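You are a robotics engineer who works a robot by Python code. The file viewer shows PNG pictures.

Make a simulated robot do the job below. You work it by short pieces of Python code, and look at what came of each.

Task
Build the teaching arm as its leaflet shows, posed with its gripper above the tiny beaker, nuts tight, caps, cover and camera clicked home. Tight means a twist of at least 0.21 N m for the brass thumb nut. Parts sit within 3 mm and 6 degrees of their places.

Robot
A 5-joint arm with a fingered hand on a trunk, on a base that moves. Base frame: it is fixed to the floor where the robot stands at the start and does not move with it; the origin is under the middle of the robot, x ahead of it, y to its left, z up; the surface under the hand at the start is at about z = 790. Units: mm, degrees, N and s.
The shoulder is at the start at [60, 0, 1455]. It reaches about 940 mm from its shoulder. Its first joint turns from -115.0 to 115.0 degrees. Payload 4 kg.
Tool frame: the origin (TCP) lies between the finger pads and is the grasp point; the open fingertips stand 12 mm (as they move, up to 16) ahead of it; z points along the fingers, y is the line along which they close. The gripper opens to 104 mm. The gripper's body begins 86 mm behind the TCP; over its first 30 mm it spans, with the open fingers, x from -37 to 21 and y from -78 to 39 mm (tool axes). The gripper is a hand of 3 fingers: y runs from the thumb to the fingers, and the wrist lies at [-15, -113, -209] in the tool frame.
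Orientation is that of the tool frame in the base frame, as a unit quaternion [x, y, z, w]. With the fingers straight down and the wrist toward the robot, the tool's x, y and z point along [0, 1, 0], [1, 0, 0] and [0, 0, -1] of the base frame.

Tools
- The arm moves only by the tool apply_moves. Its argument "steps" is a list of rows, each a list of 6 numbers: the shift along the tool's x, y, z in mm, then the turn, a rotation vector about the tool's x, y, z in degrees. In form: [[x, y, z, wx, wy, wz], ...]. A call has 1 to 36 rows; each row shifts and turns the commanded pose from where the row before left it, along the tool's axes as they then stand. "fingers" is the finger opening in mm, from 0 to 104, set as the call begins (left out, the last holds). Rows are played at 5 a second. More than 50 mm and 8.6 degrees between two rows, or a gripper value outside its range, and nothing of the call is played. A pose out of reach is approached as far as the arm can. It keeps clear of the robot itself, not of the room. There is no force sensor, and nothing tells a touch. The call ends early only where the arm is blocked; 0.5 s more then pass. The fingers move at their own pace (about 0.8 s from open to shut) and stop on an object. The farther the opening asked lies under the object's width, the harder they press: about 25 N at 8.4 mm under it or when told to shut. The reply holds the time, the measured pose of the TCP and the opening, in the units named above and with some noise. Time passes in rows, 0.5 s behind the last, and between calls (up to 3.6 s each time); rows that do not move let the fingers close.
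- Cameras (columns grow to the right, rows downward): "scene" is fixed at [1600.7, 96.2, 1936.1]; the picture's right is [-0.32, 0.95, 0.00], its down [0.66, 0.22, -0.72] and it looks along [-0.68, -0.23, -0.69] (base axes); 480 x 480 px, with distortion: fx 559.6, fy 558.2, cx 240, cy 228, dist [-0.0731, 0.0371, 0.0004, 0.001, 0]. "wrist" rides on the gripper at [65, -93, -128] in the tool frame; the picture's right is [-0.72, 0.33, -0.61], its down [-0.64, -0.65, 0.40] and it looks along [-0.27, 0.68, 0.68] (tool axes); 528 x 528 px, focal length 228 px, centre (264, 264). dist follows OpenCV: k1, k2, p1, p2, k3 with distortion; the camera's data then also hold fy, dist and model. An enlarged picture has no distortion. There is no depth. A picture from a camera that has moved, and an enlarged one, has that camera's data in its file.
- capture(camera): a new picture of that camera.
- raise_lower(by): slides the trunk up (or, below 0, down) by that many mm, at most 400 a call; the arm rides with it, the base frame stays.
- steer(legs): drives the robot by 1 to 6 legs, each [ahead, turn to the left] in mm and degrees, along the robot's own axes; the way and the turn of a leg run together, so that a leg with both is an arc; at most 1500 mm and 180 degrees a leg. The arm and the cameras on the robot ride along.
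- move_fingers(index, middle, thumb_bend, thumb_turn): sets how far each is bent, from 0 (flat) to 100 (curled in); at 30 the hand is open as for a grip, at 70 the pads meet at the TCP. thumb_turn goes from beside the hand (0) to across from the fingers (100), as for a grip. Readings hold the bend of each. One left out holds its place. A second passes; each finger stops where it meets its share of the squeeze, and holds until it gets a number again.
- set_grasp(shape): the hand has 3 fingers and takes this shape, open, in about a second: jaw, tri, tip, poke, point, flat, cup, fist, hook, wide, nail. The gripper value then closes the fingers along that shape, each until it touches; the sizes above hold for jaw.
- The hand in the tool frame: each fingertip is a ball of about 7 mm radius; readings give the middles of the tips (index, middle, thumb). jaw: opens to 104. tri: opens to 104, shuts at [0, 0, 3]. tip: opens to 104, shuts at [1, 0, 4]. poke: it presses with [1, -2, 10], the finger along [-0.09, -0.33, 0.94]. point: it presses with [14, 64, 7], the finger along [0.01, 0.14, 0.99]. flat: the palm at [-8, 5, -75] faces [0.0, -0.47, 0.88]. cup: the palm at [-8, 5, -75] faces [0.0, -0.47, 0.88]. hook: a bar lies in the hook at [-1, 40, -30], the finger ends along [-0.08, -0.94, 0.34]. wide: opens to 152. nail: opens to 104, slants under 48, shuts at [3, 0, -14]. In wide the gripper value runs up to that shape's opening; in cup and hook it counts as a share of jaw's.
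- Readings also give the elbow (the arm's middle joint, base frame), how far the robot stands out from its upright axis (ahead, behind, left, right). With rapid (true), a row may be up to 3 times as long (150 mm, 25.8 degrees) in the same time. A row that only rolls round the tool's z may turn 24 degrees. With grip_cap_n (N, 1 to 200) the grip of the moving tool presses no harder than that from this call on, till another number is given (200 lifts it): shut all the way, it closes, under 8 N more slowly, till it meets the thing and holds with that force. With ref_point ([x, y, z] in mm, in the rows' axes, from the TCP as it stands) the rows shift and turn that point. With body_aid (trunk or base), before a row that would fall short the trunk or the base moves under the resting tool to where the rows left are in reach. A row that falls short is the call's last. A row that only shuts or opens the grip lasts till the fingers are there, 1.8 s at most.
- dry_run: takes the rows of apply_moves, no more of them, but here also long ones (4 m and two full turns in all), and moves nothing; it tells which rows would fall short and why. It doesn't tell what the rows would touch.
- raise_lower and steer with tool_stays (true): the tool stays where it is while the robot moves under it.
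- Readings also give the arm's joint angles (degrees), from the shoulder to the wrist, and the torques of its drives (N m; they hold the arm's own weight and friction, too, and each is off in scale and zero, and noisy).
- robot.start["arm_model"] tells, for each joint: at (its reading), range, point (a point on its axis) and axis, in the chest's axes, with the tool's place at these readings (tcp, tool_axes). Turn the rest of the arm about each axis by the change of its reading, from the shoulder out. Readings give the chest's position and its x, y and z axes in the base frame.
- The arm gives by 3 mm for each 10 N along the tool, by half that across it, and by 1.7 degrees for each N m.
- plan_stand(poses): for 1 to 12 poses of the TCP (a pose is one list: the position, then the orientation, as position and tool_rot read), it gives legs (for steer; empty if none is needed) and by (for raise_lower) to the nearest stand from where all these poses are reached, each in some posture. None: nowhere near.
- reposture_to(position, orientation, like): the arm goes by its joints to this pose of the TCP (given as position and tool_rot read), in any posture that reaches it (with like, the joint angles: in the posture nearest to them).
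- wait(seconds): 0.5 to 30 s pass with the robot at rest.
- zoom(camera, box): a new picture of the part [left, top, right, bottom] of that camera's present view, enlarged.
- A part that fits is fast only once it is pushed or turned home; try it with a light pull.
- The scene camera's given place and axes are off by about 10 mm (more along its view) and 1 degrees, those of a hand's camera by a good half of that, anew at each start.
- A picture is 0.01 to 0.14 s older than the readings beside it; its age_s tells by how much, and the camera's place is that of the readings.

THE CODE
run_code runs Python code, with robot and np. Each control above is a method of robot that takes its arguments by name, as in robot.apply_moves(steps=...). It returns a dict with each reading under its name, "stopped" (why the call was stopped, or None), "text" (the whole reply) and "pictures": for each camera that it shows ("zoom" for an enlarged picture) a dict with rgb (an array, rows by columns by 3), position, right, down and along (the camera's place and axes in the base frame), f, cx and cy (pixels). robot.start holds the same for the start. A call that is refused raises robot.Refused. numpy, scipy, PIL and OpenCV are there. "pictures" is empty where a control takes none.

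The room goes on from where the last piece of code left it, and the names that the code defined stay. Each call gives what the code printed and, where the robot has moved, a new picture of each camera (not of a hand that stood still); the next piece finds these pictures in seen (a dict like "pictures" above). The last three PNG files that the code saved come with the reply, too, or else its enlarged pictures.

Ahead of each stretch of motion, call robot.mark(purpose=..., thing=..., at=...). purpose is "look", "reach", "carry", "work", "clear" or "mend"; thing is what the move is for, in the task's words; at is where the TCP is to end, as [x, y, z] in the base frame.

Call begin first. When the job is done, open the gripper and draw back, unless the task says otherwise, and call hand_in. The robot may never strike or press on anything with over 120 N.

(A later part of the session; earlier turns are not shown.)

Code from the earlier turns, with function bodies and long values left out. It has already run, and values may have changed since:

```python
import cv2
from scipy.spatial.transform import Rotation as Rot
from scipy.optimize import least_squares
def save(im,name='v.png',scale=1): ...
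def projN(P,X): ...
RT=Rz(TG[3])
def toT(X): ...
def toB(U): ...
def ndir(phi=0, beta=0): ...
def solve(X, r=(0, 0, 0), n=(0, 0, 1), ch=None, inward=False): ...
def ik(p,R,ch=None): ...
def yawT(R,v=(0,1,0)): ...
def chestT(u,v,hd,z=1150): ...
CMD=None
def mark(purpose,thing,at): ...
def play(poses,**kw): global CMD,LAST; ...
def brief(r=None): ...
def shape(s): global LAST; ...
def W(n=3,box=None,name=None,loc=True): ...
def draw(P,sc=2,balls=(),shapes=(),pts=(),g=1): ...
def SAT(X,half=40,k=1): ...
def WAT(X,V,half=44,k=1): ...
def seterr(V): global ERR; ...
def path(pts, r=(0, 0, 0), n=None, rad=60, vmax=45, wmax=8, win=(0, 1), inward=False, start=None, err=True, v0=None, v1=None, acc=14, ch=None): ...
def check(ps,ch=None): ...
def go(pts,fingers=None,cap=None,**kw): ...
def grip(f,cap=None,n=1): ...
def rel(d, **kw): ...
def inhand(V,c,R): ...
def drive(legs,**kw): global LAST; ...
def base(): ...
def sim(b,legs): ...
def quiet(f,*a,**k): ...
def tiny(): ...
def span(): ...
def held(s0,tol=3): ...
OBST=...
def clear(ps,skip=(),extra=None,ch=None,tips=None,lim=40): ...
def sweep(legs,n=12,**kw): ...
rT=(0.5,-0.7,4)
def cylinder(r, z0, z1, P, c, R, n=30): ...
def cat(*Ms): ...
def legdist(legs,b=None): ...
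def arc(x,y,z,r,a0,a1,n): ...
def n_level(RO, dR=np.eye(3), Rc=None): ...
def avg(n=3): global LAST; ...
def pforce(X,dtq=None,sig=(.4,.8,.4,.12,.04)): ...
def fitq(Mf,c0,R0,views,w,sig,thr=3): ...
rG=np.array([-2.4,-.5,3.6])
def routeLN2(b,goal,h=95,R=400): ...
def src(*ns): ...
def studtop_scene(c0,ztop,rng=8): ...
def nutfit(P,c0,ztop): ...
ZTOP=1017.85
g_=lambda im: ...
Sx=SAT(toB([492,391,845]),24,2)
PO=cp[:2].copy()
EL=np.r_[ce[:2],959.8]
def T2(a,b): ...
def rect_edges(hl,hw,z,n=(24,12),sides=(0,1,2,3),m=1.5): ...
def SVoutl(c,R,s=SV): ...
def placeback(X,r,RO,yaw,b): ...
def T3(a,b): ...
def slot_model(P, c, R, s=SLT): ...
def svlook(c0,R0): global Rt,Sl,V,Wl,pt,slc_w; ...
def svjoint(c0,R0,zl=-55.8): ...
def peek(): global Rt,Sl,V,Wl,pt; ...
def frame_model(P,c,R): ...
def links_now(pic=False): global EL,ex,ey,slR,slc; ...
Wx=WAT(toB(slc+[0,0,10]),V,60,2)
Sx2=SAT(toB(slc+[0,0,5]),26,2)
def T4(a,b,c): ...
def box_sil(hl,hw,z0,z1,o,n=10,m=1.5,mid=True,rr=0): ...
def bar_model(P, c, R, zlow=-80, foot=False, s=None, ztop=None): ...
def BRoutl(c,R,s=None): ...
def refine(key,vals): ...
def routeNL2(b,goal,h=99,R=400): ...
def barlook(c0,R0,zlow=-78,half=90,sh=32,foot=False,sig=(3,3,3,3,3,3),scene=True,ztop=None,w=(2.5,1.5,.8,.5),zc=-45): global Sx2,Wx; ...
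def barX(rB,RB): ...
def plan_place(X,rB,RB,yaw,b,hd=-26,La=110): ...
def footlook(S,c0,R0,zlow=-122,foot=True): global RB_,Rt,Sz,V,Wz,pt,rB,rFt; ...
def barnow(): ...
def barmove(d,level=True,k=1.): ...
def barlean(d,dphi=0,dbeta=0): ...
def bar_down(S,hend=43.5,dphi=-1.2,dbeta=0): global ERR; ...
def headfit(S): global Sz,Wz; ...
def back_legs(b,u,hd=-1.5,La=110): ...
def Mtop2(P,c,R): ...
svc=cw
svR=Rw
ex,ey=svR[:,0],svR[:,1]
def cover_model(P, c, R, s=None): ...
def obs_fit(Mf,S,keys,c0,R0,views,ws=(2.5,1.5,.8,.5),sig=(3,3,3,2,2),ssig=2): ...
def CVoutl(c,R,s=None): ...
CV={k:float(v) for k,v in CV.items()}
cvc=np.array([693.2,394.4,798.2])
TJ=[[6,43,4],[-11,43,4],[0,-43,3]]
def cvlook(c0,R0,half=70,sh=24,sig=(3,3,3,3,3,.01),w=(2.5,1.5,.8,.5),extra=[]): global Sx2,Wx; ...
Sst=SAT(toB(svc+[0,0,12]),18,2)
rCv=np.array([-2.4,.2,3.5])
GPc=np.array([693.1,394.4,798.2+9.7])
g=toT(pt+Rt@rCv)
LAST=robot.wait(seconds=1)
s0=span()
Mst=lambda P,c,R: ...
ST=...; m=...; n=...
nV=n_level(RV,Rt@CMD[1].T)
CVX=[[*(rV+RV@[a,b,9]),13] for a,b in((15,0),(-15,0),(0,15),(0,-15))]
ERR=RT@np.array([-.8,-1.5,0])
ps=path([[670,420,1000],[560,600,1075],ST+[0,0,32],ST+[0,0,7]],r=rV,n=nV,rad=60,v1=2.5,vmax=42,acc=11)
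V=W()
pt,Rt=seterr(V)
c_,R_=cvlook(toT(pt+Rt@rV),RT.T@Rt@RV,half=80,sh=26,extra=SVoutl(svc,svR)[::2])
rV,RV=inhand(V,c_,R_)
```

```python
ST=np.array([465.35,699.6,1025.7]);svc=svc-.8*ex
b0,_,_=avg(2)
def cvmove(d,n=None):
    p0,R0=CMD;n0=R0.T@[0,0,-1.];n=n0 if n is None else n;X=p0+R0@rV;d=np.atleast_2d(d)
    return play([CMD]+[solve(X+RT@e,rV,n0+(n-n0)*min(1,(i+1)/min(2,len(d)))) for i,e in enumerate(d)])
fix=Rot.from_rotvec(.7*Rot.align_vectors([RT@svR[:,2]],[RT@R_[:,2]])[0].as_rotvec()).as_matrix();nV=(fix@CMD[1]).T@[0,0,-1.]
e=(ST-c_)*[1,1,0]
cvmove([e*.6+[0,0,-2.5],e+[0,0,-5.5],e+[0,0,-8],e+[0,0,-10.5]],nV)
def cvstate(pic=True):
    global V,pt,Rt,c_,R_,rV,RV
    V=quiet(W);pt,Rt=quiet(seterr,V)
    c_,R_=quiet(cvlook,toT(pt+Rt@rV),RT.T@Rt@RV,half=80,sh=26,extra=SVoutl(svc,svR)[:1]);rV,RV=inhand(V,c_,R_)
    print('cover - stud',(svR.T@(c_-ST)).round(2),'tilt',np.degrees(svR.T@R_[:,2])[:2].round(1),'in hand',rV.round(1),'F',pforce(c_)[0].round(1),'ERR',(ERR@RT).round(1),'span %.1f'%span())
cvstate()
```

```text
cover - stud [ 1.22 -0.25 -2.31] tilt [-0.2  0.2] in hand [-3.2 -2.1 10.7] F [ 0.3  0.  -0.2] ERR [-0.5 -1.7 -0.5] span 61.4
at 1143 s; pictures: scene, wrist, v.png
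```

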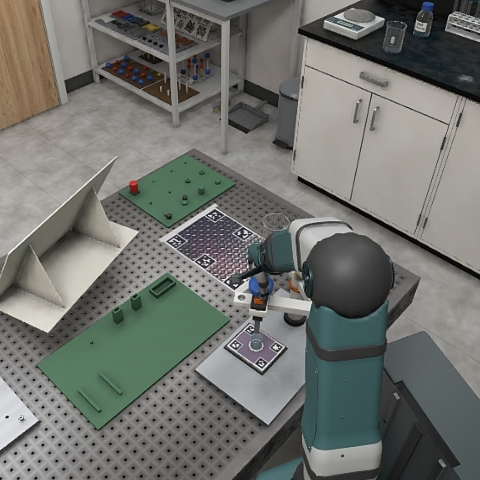

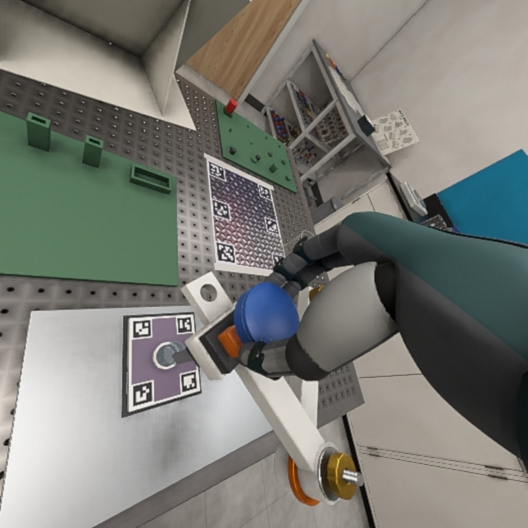

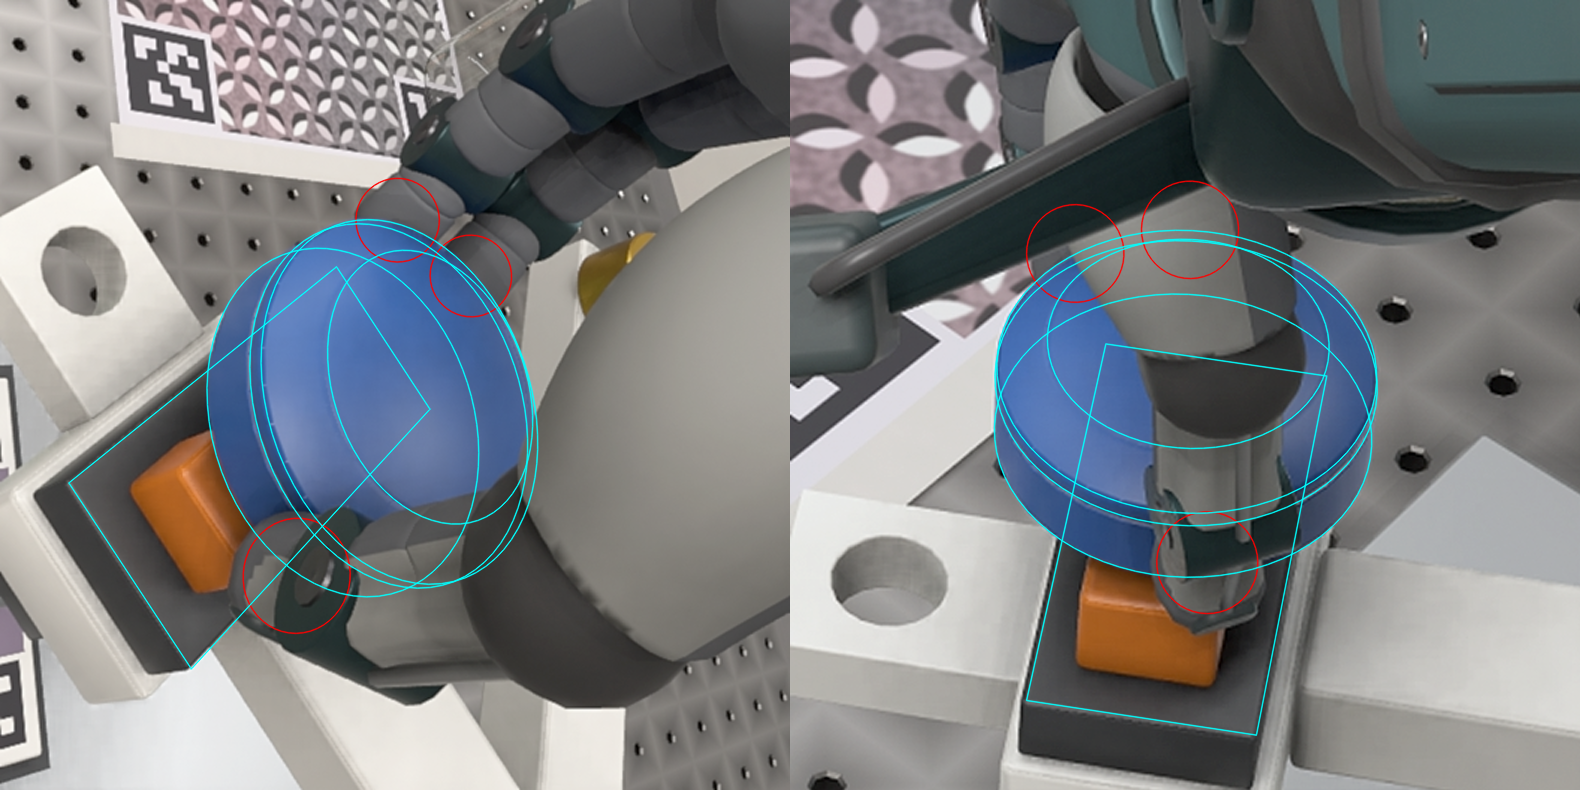

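```python
e=-.4*ex
cvmove([e+[0,0,-2.5],e+[0,0,-5],e+[0,0,-7]]);cvstate()
if -pforce(c_)[0][2]<4:
    cvmove([[0,0,-2.5]]);cvstate()
```

```text
cover - stud [ 0.93 -0.28 -7.11] tilt [-0.4 -0.1] in hand [-3.2 -1.9 10.6] F [ 0.1  0.5 -3.2] ERR [-0.2 -1.4  1.6] span 61.4
cover - stud [ 1.01 -0.39 -8.16] tilt [-0.1  1.1] in hand [-3.3 -2.1 10.3] F [-2.  -0.5 -8.1] ERR [-0.2 -1.6  2.7] span 61.4
at 1144 s; pictures: scene, wrist, v.png
```

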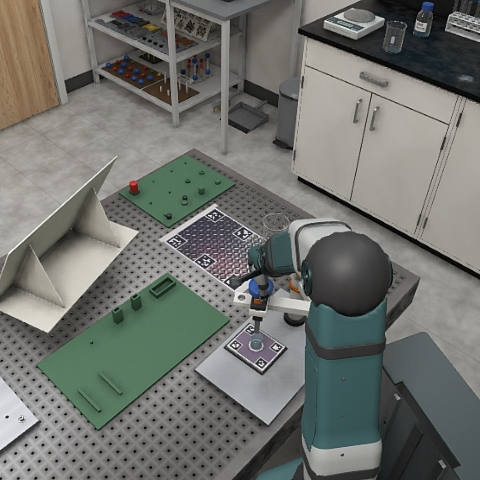

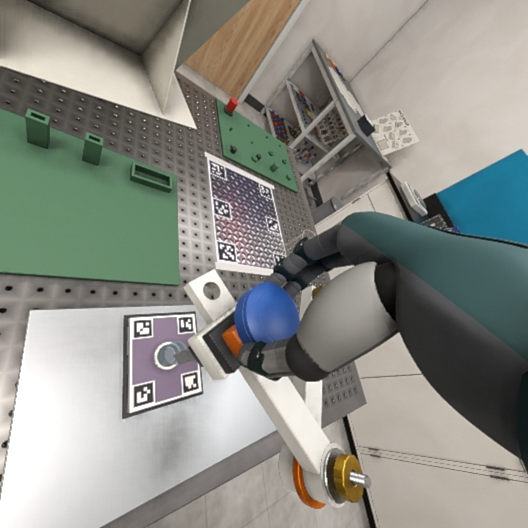

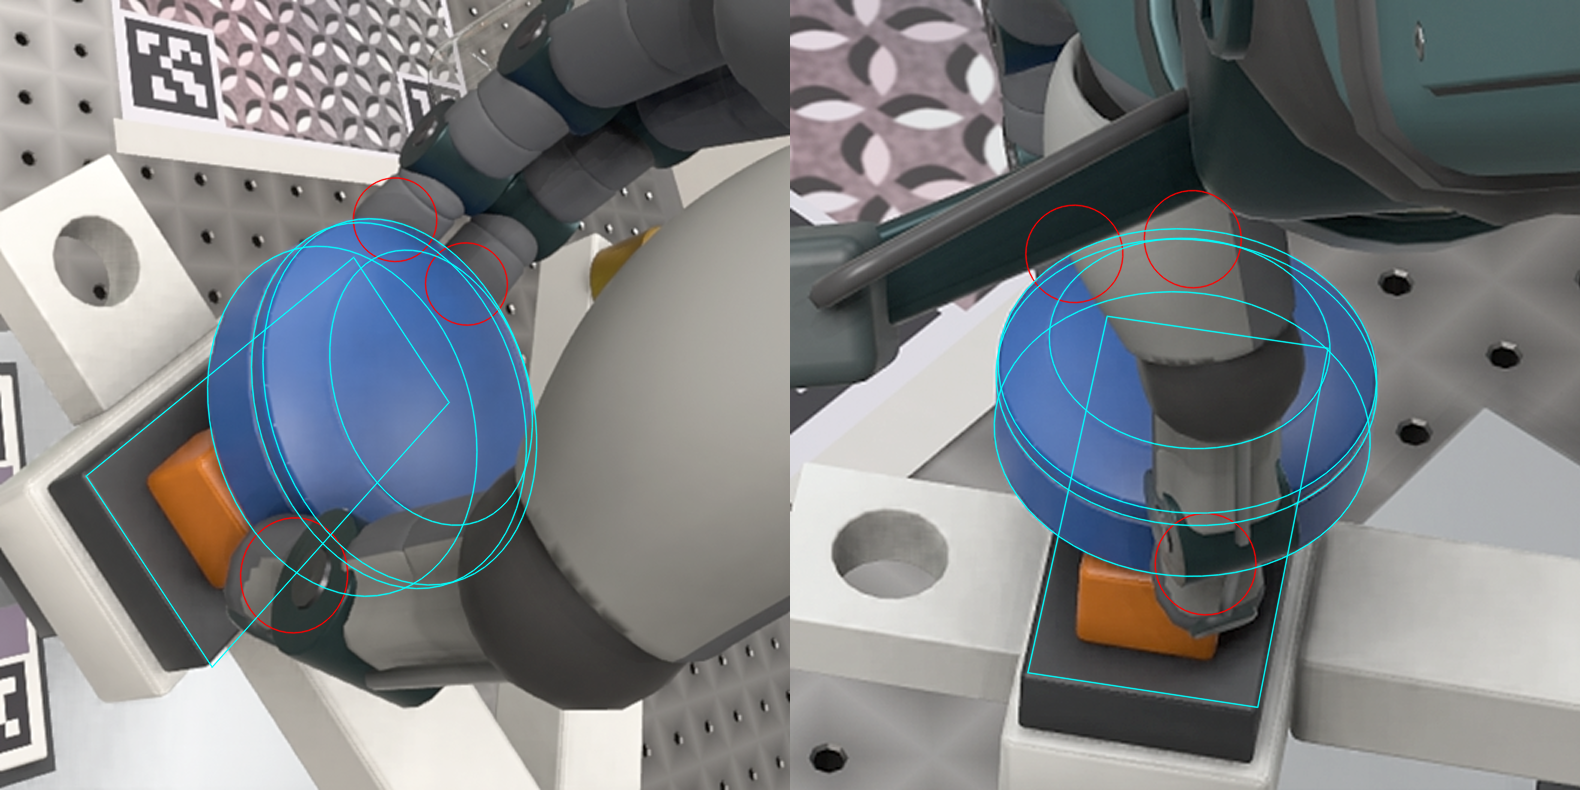

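```python
mark('work','cover',CMD[0]+ERR+[0,0,-3])
play([CMD,CMD,(CMD[0]+[0,0,-2.5],CMD[1])],fingers=30,grip_cap_n=20);cvstate()
for k in range(2):
    cvmove([[0,0,-2.5]]);cvstate()
    if -pforce(c_)[0][2]>22 or rV[2]<8: break
```

```text
cover - stud [ 0.53 -0.39 -8.22] tilt [-0.3  0.5] in hand [-3.7 -1.9 10. ] F [ -1.3  -1.8 -12.8] ERR [-0.1 -1.9  4.9] span 58.1
cover - stud [ 0.75 -0.53 -7.95] tilt [-0.5  0.6] in hand [-3.2 -2.6  9.4] F [ -2.4  -0.3 -16.6] ERR [-0.7 -2.1  7. ] span 59.0
cover - stud [-0.1  -0.74 -8.89] tilt [0.1 1.5] in hand [-3.3 -2.   9.7] F [ -1.7   0.9 -19. ] ERR [-0.8 -2.3  8.8] span 59.0
at 1145 s; pictures: scene, wrist, v.png
```

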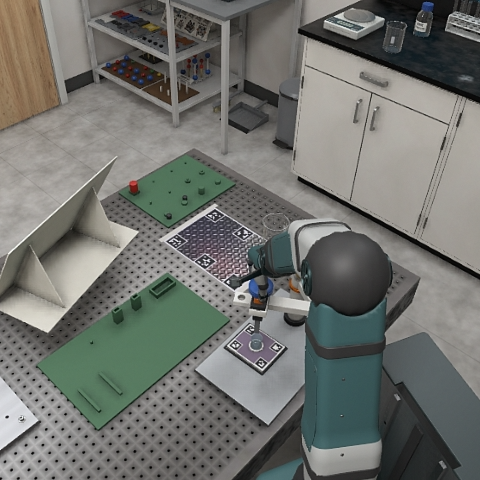

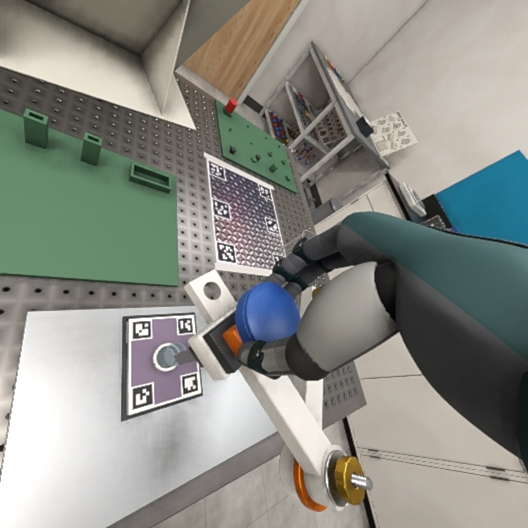

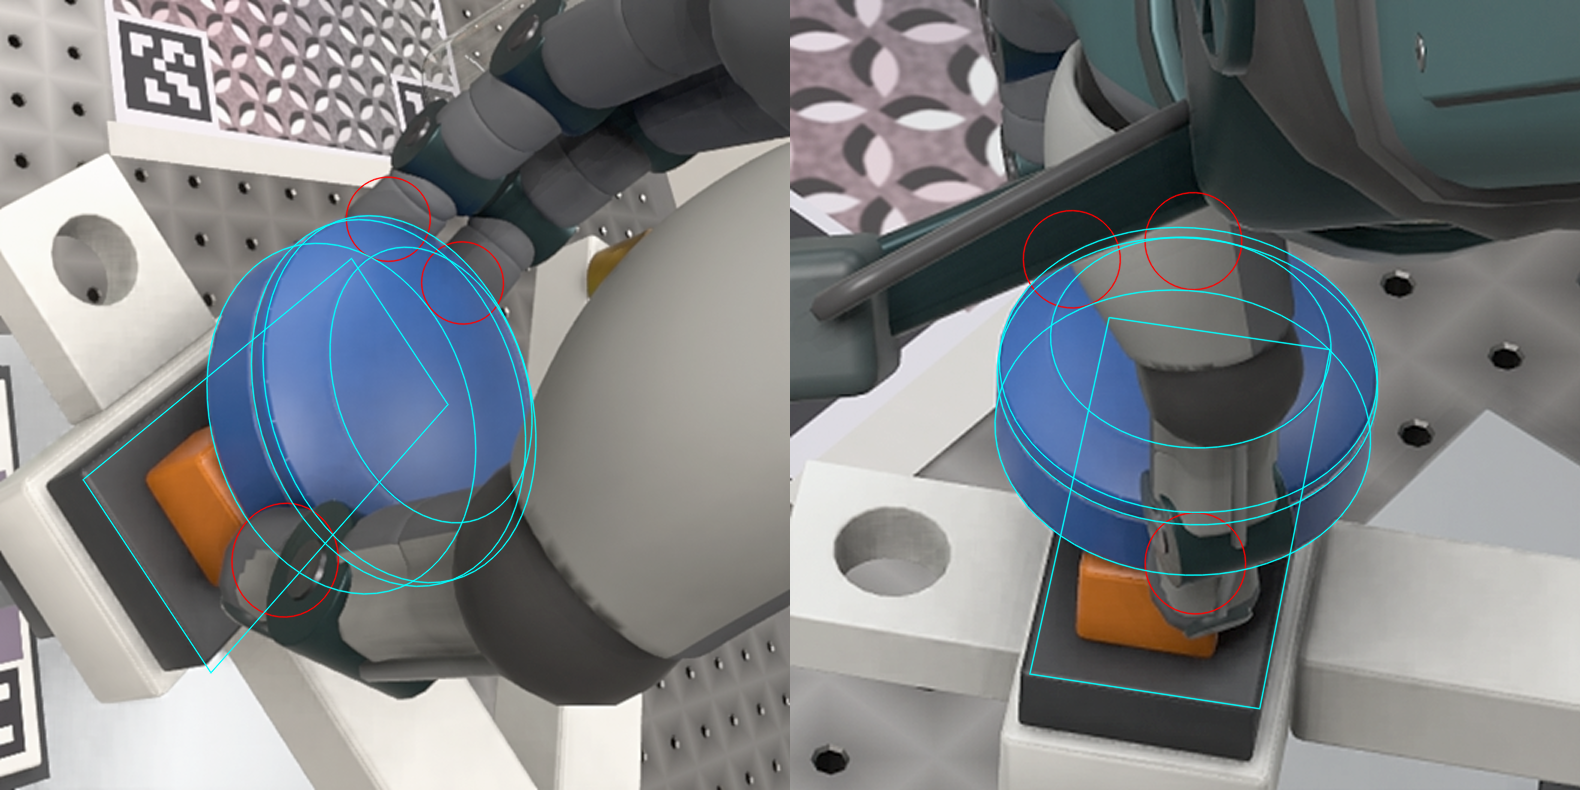

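```python
def sv_model2(P,c,R,s):
    o=R.T@(toT(P['position'])-c);sx=np.sign(o[0]);sy=np.sign(o[1]);a=np.degrees(np.arctan2(o[1],o[0]))
    return cat(*rect_edges(s['fl'],s['fw'],0),arc(0,0,0,s['rb'],a-70,a+70,20),arc(0,0,s['hb'],s['rb']-.2,a-130,a+130,40),cylinder(s['rb'],2,12,P,c,R,8),arc(0,0,s['hb'],s['rs'],a-70,a+70,12),cylinder(s['rs'],18,23,P,c,R,6),arc(0,0,s['hs'],s['rt'],0,340,24))
S0=dict(fl=34.4,fw=16.4,rb=8.5,hb=15.2,rs=3.8,hs=25.8,rt=2.7)
c2_,R2_,s2=obs_fit(sv_model2,S0,list(S0),np.array([491.9,390.7,854.5]),np.eye(3),[Sx],ws=(1.5,1,.6,.4),sig=(2,2,.01,.01,.01))
Sz=SAT(toB(svc+25*ex+[0,0,14]),8,3);Wz=WAT(toB(svc+22*ex-6*ey+[0,0,14]),V,24,3)
save(np.hstack([draw(Sx,4,(),[('x',toB(c2_+arc(0,0,z,r,0,360,50)[0])) for z,r in((0,s2['rb']),(s2['hb'],s2['rb']-.2),(s2['hb'],s2['rs']),(s2['hs'],s2['rt']))],g=.55)[400:1100,650:1200],cv2.resize(draw(Sz,1.65,g=.6),(700,700)),cv2.resize(draw(Wz,1.5,g=.6),(700,700))]))
```

```text
[491.97 390.59 854.5 ] tilt [ 0. -0.] {'fl': np.float64(34.49), 'fw': np.float64(16.58), 'rb': np.float64(8.75), 'hb': np.float64(16.72), 'rs': np.float64(4.02), 'hs': np.float64(25.28), 'rt': np.float64(2.81)} 161 173
at 1145 s; pictures: v.png
```

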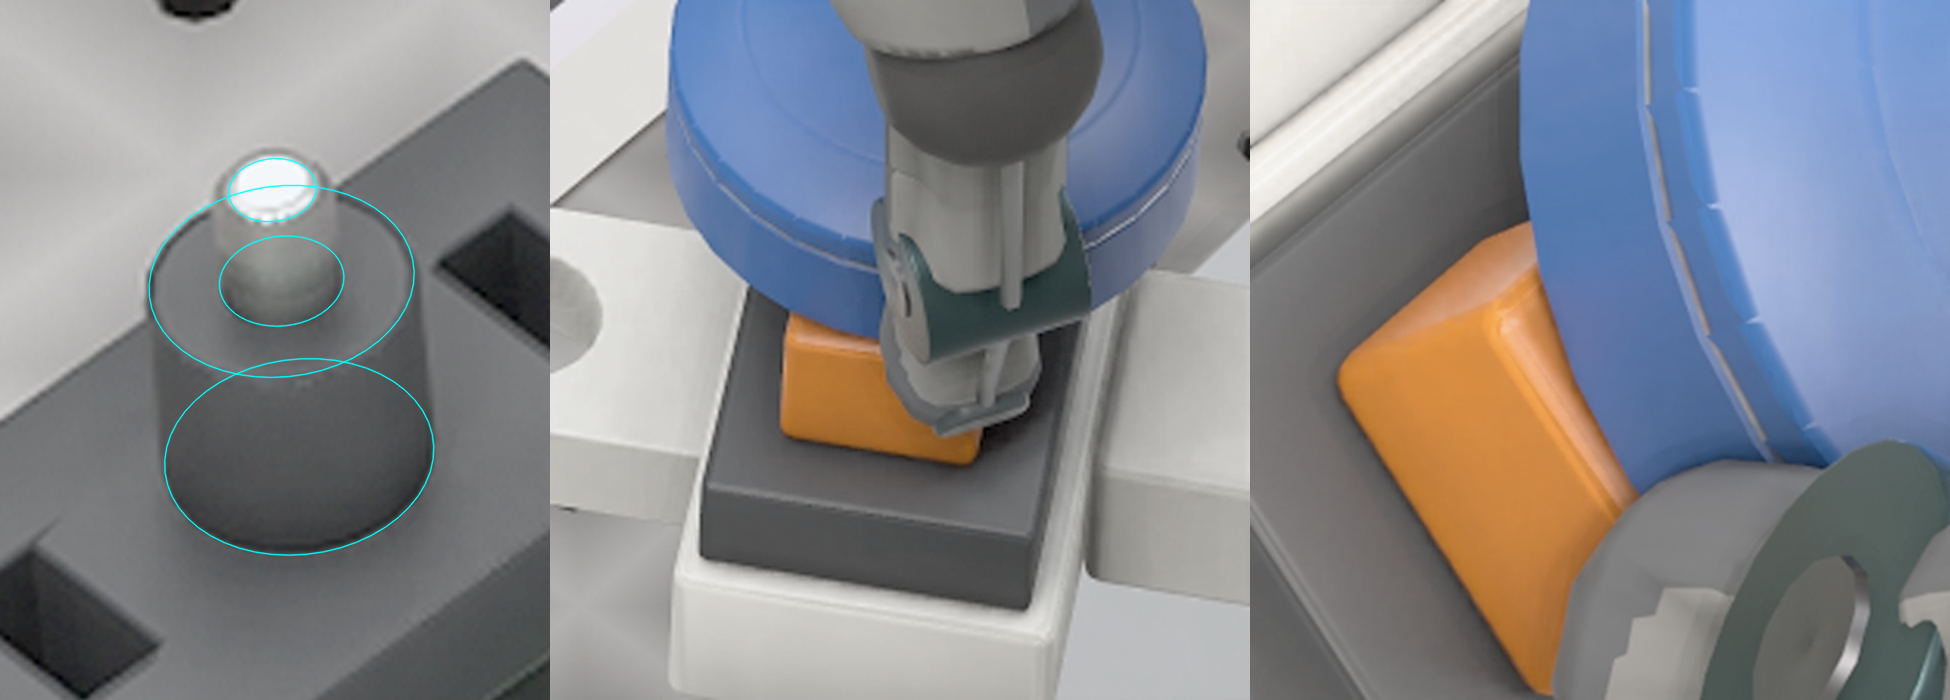

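```python
def flange_z():
    P=SAT(toB(svc+30*ex+[0,0,-2]),10,2)
    G=g_(P['rgb']);out=[]
    X=np.array([toB(svc+34.4*ex+y*ey+[0,0,z]) for z in np.arange(-16,8,.1) for y in(-14,-12,-10)])
    uv=projN(P,X);v=cv2.remap(G,(uv[:,0]-.5).astype(np.float32)[None],(uv[:,1]-.5).astype(np.float32)[None],cv2.INTER_LINEAR)[0].reshape(-1,3).mean(1)
    z=np.arange(-16,8,.1);g=np.gradient(v);k=(z>-4)&(z<7);print('flange top edge at %.2f, lower edge at %.2f'%(z[k][g[k].argmax()],z[g.argmin()]));return P
Pa=flange_z()
cvmove([[0,0,4],[0,0,8],[0,0,10.5],[0,0,12.5]]);cvstate();Pb=flange_z()
save(np.hstack([draw(Pa,1.6,g=.6),draw(Pb,1.6,g=.6)]),'a.png')
```

```text
flange top edge at -0.40, lower edge at -11.50
cover - stud [ 0.37 -0.14 -8.08] tilt [-0.3  1.2] in hand [-3.1 -1.9 11.2] F [0.7 1.8 1.9] ERR [-0.8 -1.5 -1.3] span 59.2
flange top edge at -0.10, lower edge at -11.30
at 1146 s; pictures: scene, wrist, v.png, a.png
```

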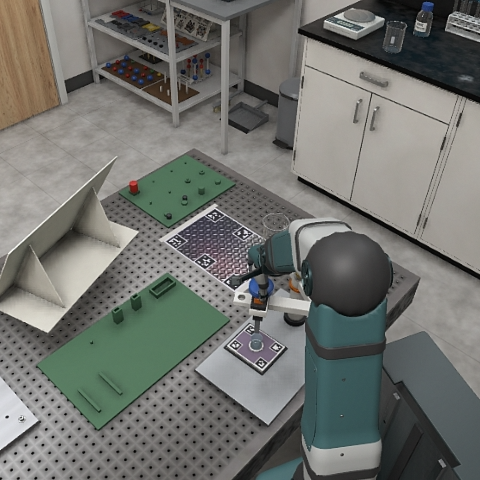

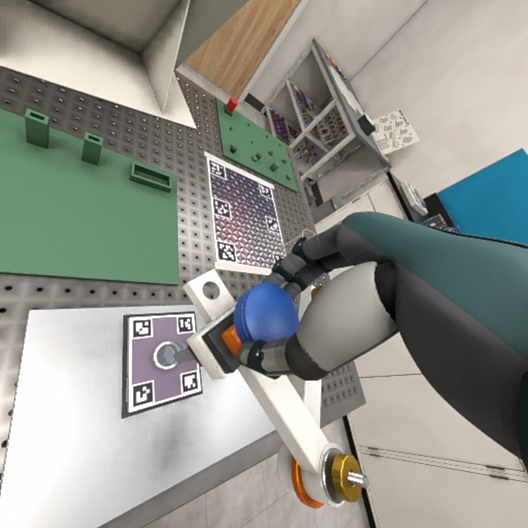

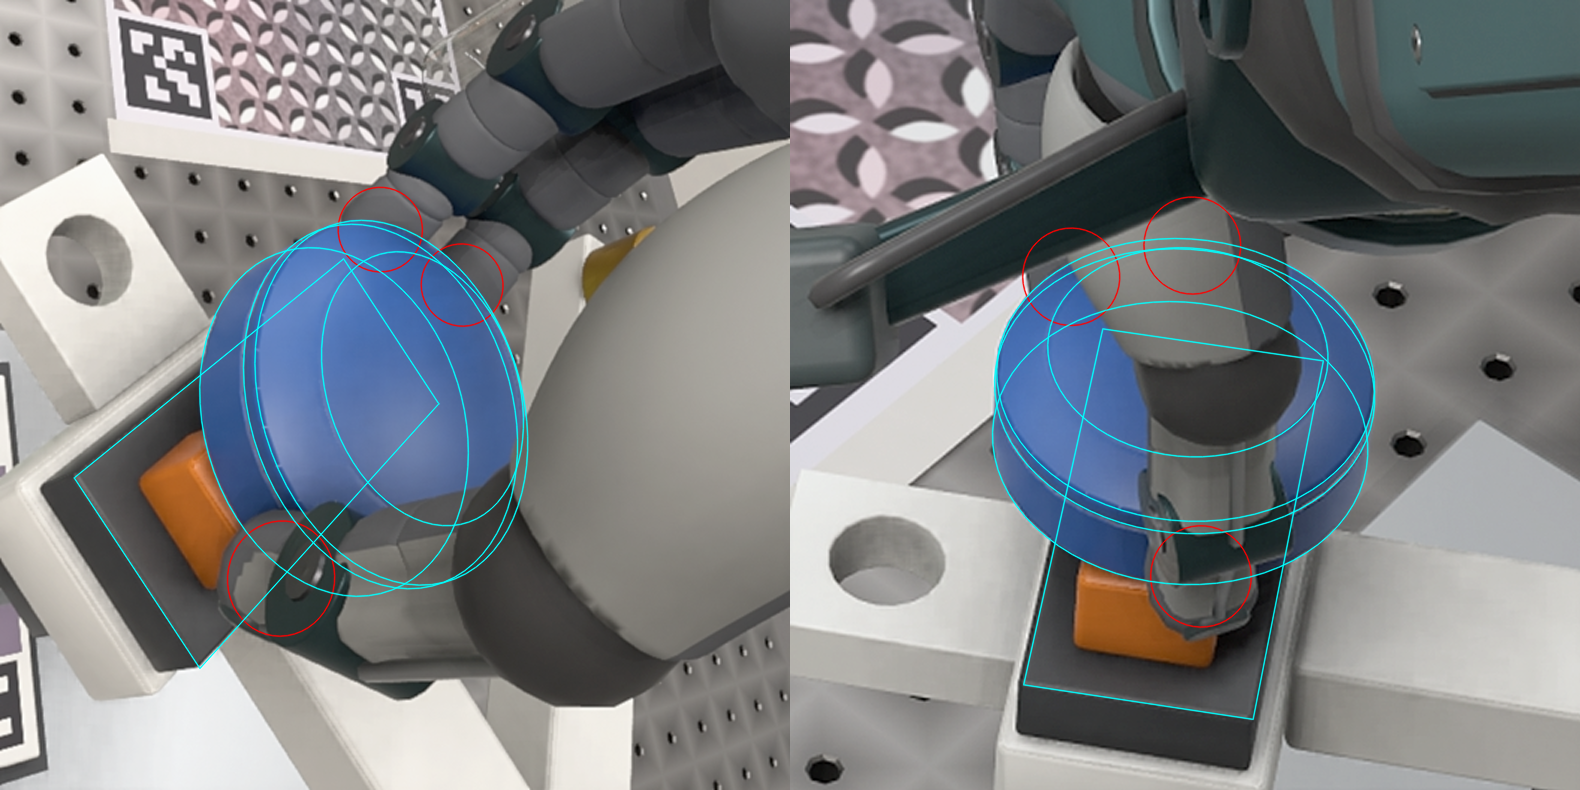

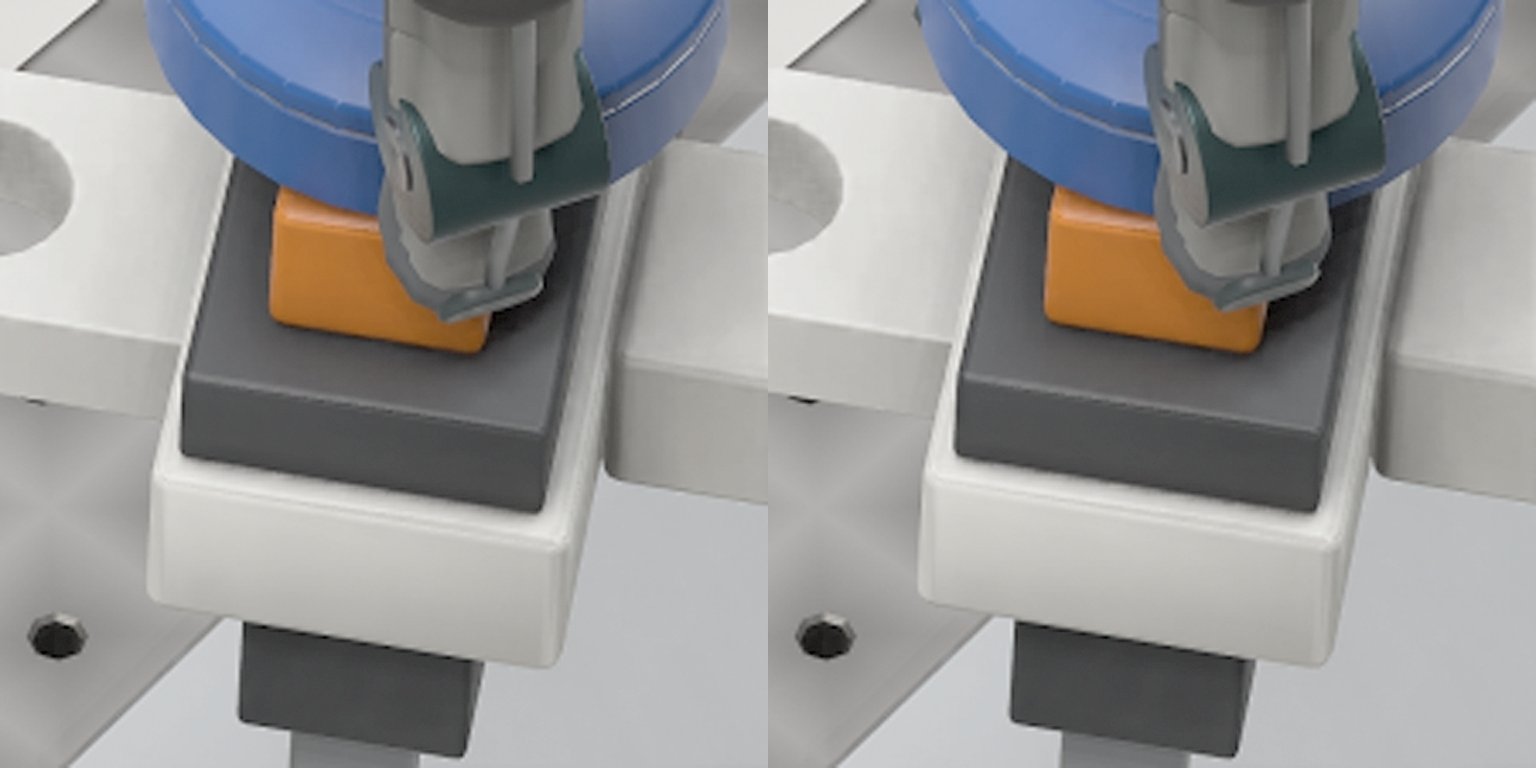

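```python
cvmove([[0,0,1.5],[0,0,3.2]]);cvstate();Pb=flange_z()
save(np.hstack([draw(Pa,1.6,g=.6),draw(Pb,1.6,g=.6)]),'v.png')
```

```text
cover - stud [ 0.54 -0.31 -4.12] tilt [-0.1  1.3] in hand [-3.1 -1.8 11.3] F [1.1 0.3 1.1] ERR [-0.5 -1.5 -0.4] span 59.2
flange top edge at 3.40, lower edge at -8.90
at 1147 s; pictures: scene, wrist, v.png
```

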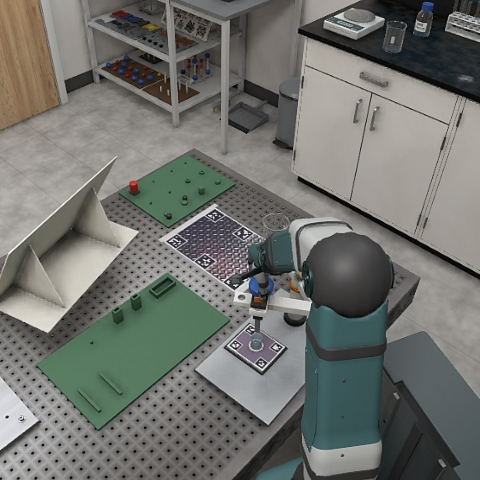

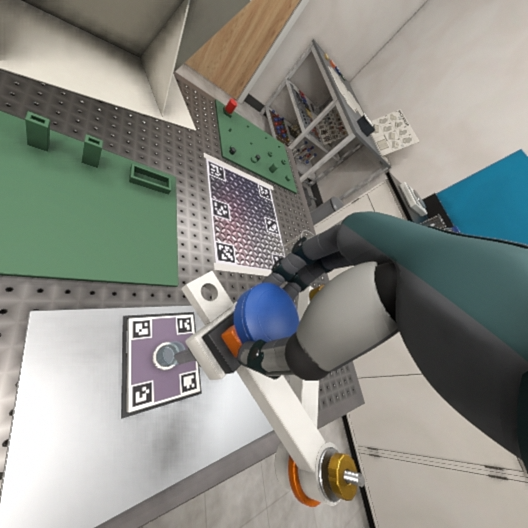

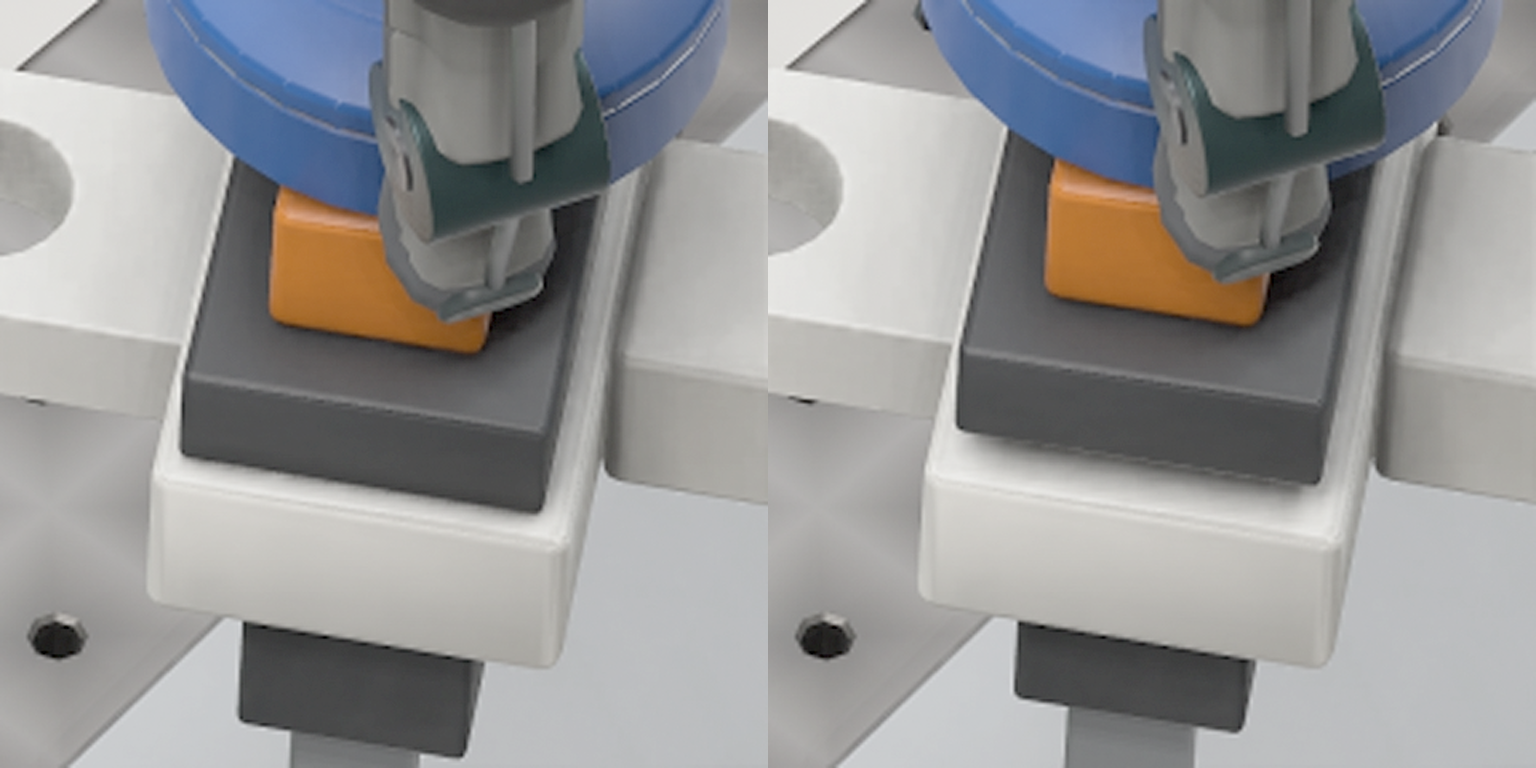

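```python
cvmove([[0,0,-3],[0,0,-7],[0,0,-12],[0,0,-16.5]]);cvstate()
cvmove([[0,0,5],[0,0,10]])
mark('clear','cover',CMD[0]+[0,0,70])
grip(72,None,3)
rel([[0,0,68]],vmax=25,v0=8);brief()
V=W();pt,Rt=seterr(V)
c_,R_=cvlook(svc+16.5*svR[:,2],svR,half=60,sh=30,extra=SVoutl(svc,svR)[:1]);print('cover over flange',svR.T@(c_-svc));Pb=flange_z();cvS=c_.copy()
```

```text
cover - stud [ 0.44 -0.46 -8.73] tilt [-0.1  1.5] in hand [-3.  -2.5  9.2] F [ -0.7   0.7 -20.7] ERR [-1.1 -2.   9.3] span 59.2
t 1152 T [ 469.31  699.4  1094.2 ] gap 73.5 q [104.1   6.4 120.   16.6  -3.3] yawT -126.9 tips [[6.1, 43.1, 3.7], [-11.6, 43.2, 4.2], [0.3, -43.6, 2.9]] bend [42.0, 42.0, 41.0, 99.0]
   meas-cmd (T) [ 1.15  1.72 -0.52] rot [ 0.05 -0.07 -0.15] tq [ -0.04 -15.15  -6.15  -0.55  -0.07]
locate n 114 rms 0.27 shift(T) [-0.82 -1.97 -0.58] rot [ 0.09 -0.05  0.08]
true T [ 468.53  697.17 1094.56] ERR(T) [ 0.38 -0.51 -0.16] rot err(T) [-0.2  -0.13 -0.04]
cover [ 465.5   699.73 1017.25] tilt [ 0.32 -0.15] 232 295
cover over flange [-0.07 -0.01 16.84]
flange top edge at -0.40, lower edge at -11.70
at 1152 s; pictures: scene, wrist, v.png
```

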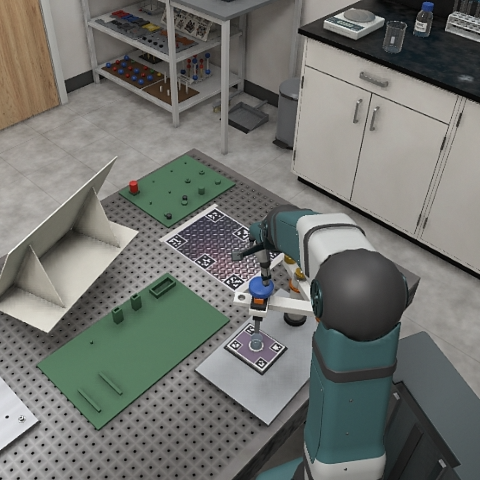

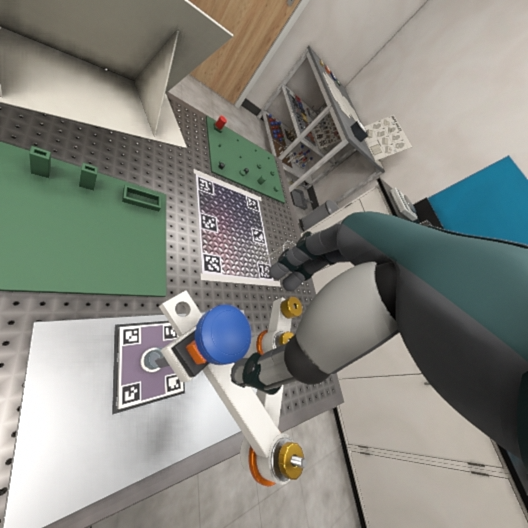

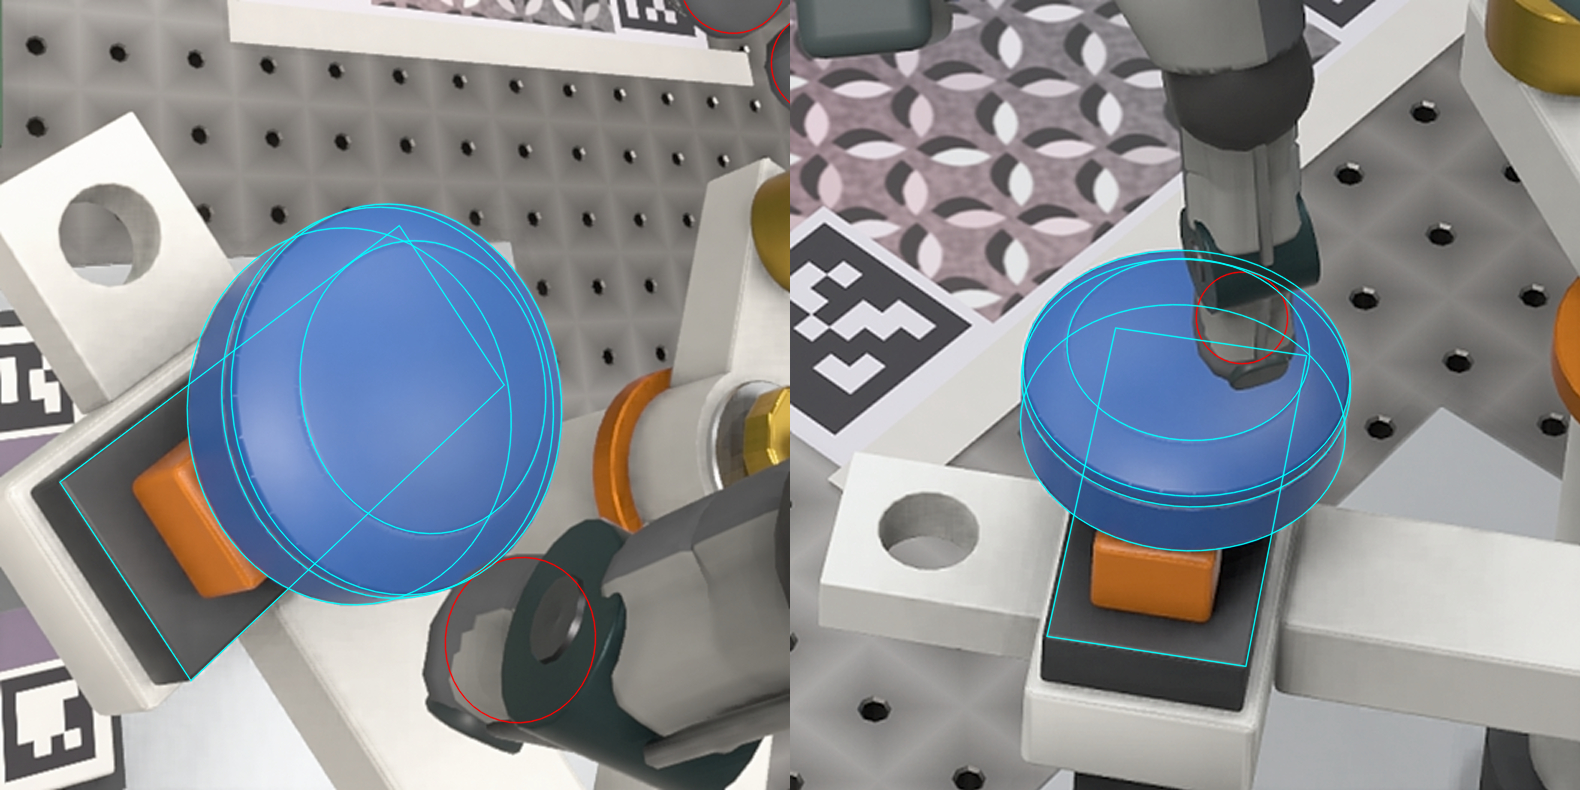

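```python
OBST['cover']=(*cvS[:2],1016,1038,27);OBST.pop('pin')
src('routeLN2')
b=base();goal=np.array([-250,335,55.])
l0=[[-70,-1.0-b[2]]];b1=sim(b,l0);print(b1)
L=routeLN2(b1,goal);legs=l0+[list(x) for x in L];print(np.round(legs,1).tolist(),sim(b,legs));legdist(legs);sweep(legs)
c_=chestT(*goal)
for nm,X in(('camera',[281.5,19,830]),('capA',[193,161,807]),('capB',[287,190,807]),('hole',[488,665,1003]),('hole up',[488,665,1060]),('elbow',[386,826,1020]),('elbow up',[386,826,1060]),('post',[328,710,990])):
    p,R=solve(toB(X),rT,ndir(0,0),c_);print(nm,ik(p,R,c_).round(0),'yaw %.0f'%yawT(R))
tiny()
```

```text
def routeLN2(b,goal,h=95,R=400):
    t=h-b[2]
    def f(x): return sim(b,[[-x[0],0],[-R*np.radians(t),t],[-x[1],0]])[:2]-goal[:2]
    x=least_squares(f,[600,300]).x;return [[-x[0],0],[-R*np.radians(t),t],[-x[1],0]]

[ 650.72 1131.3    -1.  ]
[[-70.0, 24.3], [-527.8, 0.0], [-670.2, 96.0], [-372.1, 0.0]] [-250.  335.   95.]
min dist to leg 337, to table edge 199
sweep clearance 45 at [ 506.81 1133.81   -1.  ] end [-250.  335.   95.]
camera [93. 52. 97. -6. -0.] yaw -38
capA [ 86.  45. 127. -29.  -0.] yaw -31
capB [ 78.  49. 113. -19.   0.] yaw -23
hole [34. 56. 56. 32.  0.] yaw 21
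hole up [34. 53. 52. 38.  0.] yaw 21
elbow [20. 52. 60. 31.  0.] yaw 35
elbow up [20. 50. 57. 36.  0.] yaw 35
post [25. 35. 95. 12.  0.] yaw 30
at 1152 s; pictures: none.png
```

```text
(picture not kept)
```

```python
l0=[[-70,-3.5-b[2]]];b1=sim(b,l0)
L=routeLN2(b1,goal,h=101);legs=l0+[list(x) for x in L];print(np.round(legs,1).tolist(),sim(b,legs));legdist(legs)
def legmin(legs,b):
    return min(min(np.hypot(*(sim(b,legs[:i]+[[legs[i][0]*s,legs[i][1]*s]])[:2]-[u,v])) for u in(70,152) for v in(703,783)) for i in range(len(legs)) for s in np.linspace(0,1,40))
if legmin(legs,b)>352 and sweep(legs)>30:
    mark('reach','camera',toB([281.5,19.1,830]))
    b=drive(legs[:2])
    L=routeLN2(b,goal,h=101);print(np.round(L,1).tolist(),legmin([list(x) for x in L],b))
tiny()
```

```text
[[-70.0, 21.8], [-554.2, 0.0], [-729.5, 104.5], [-362.7, 0.0]] [-250.  335.  101.]
min dist to leg 380, to table edge 213
sweep clearance 45 at [ 550.42 1138.95   -3.5 ] end [-250.  335.  101.]
base [  97.33 1163.35   -2.81] stopped None
[[-3.6, 0.0], [-724.7, 103.8], [-359.3, 0.0]] 380.5710399458264
at 1156 s; pictures: scene, wrist, none.png
```

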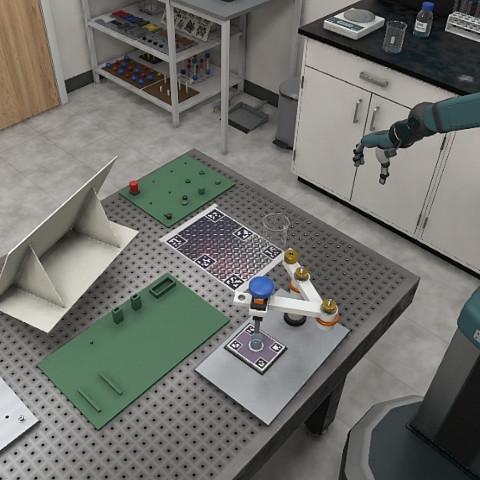

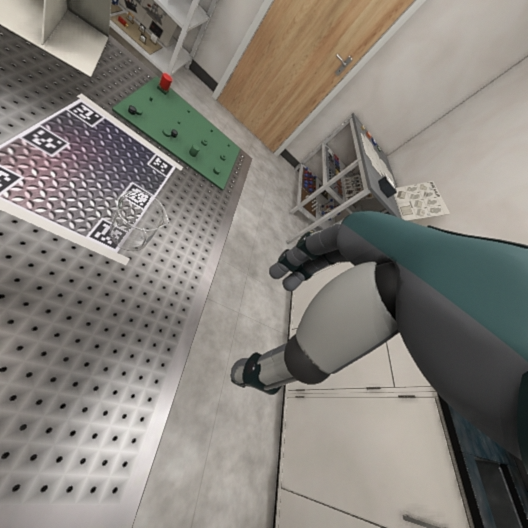

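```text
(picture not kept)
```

```python
h,y1,y2=links_now();HOLE=h.copy()
cp,Pp=studtop_scene(PO,990.8,1.5);print('nut1',nutfit(Pp,np.r_[cp[:2],976.6],990.8))
ce,Pe=studtop_scene(EL[:2],ZTOP,1.5);print('nut2',nutfit(Pe,np.r_[ce[:2],1003.9],ZTOP))
b=drive([[-726,101-b[2]]])
def last_legs(b,goal):
    def f(x): return sim(b,[[-x[0],x[1]]])[:2]-goal[:2]
    x=least_squares(f,[350,0.1]).x;g=sim(b,[[-x[0],x[1]]]);return [[-x[0],x[1]],[0,goal[2]-g[2]]]
legs=last_legs(b,goal);print(legs,legmin(legs,b))
if legmin(legs,b)>350 and sweep(legs)>30: b=drive(legs)
brief()
V=W();pt,Rt=seterr(V)
Scam=SAT(toB([281.5,19.1,818]),14,2);Wcam=WAT(toB([281.5,19.1,818]),V,24,2)
save(np.hstack([draw(Scam,1.65,g=.8)[:790,:790],draw(Wcam,1.5,g=.8)[:790,:790]]))
```

```text
[ 385.72  826.46 1017.85] 58 58
hole [487.12 664.27 980.19] 40 40 len 191.3 link1 63.72 link2 -57.98 slot [464.97 699.69]
[328.29 710.18 990.8 ] 57 57
nut1 (np.float64(976.6), np.float64(25.6), 92, 128, 'facet 25.2')
[ 385.71  826.44 1017.85] 58 58
nut2 (np.float64(1004.35), np.float64(23.6), 84, 133, 'facet 21.9')
base [-313.54  681.51  103.09] stopped None
[[np.float64(-352.4218395053587), np.float64(-5.4040936306453125)], [0, np.float64(-42.688649929836075)]] 378.9810693280327
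sweep clearance 113 at [-292.97  587.63  101.62] end [-250.  335.   55.]
base [-245.04  331.     54.29] stopped None
t 1166 T [ 118.23   13.1  1094.2 ] gap 73.5 q [104.1   6.4 120.   16.5  -3.3] yawT -47.1 tips [[6.1, 43.1, 3.7], [-11.6, 43.2, 4.2], [0.3, -43.6, 2.9]] bend [42.0, 42.0, 41.0, 99.0]
   meas-cmd (T) [0. 0. 0.] rot [0. 0. 0.] tq [ -0.09 -15.79  -5.7   -0.61   0.01]
locate n 40 rms 0.24 shift(T) [-0.2  -0.2  -0.69] rot [ 0.01 -0.15 -0.  ]
true T [ 117.84   12.66 1093.37] ERR(T) [-0.39 -0.44 -0.83] rot err(T) [ 0.16 -0.19  0.06]
at 1166 s; pictures: scene, wrist, v.png
```

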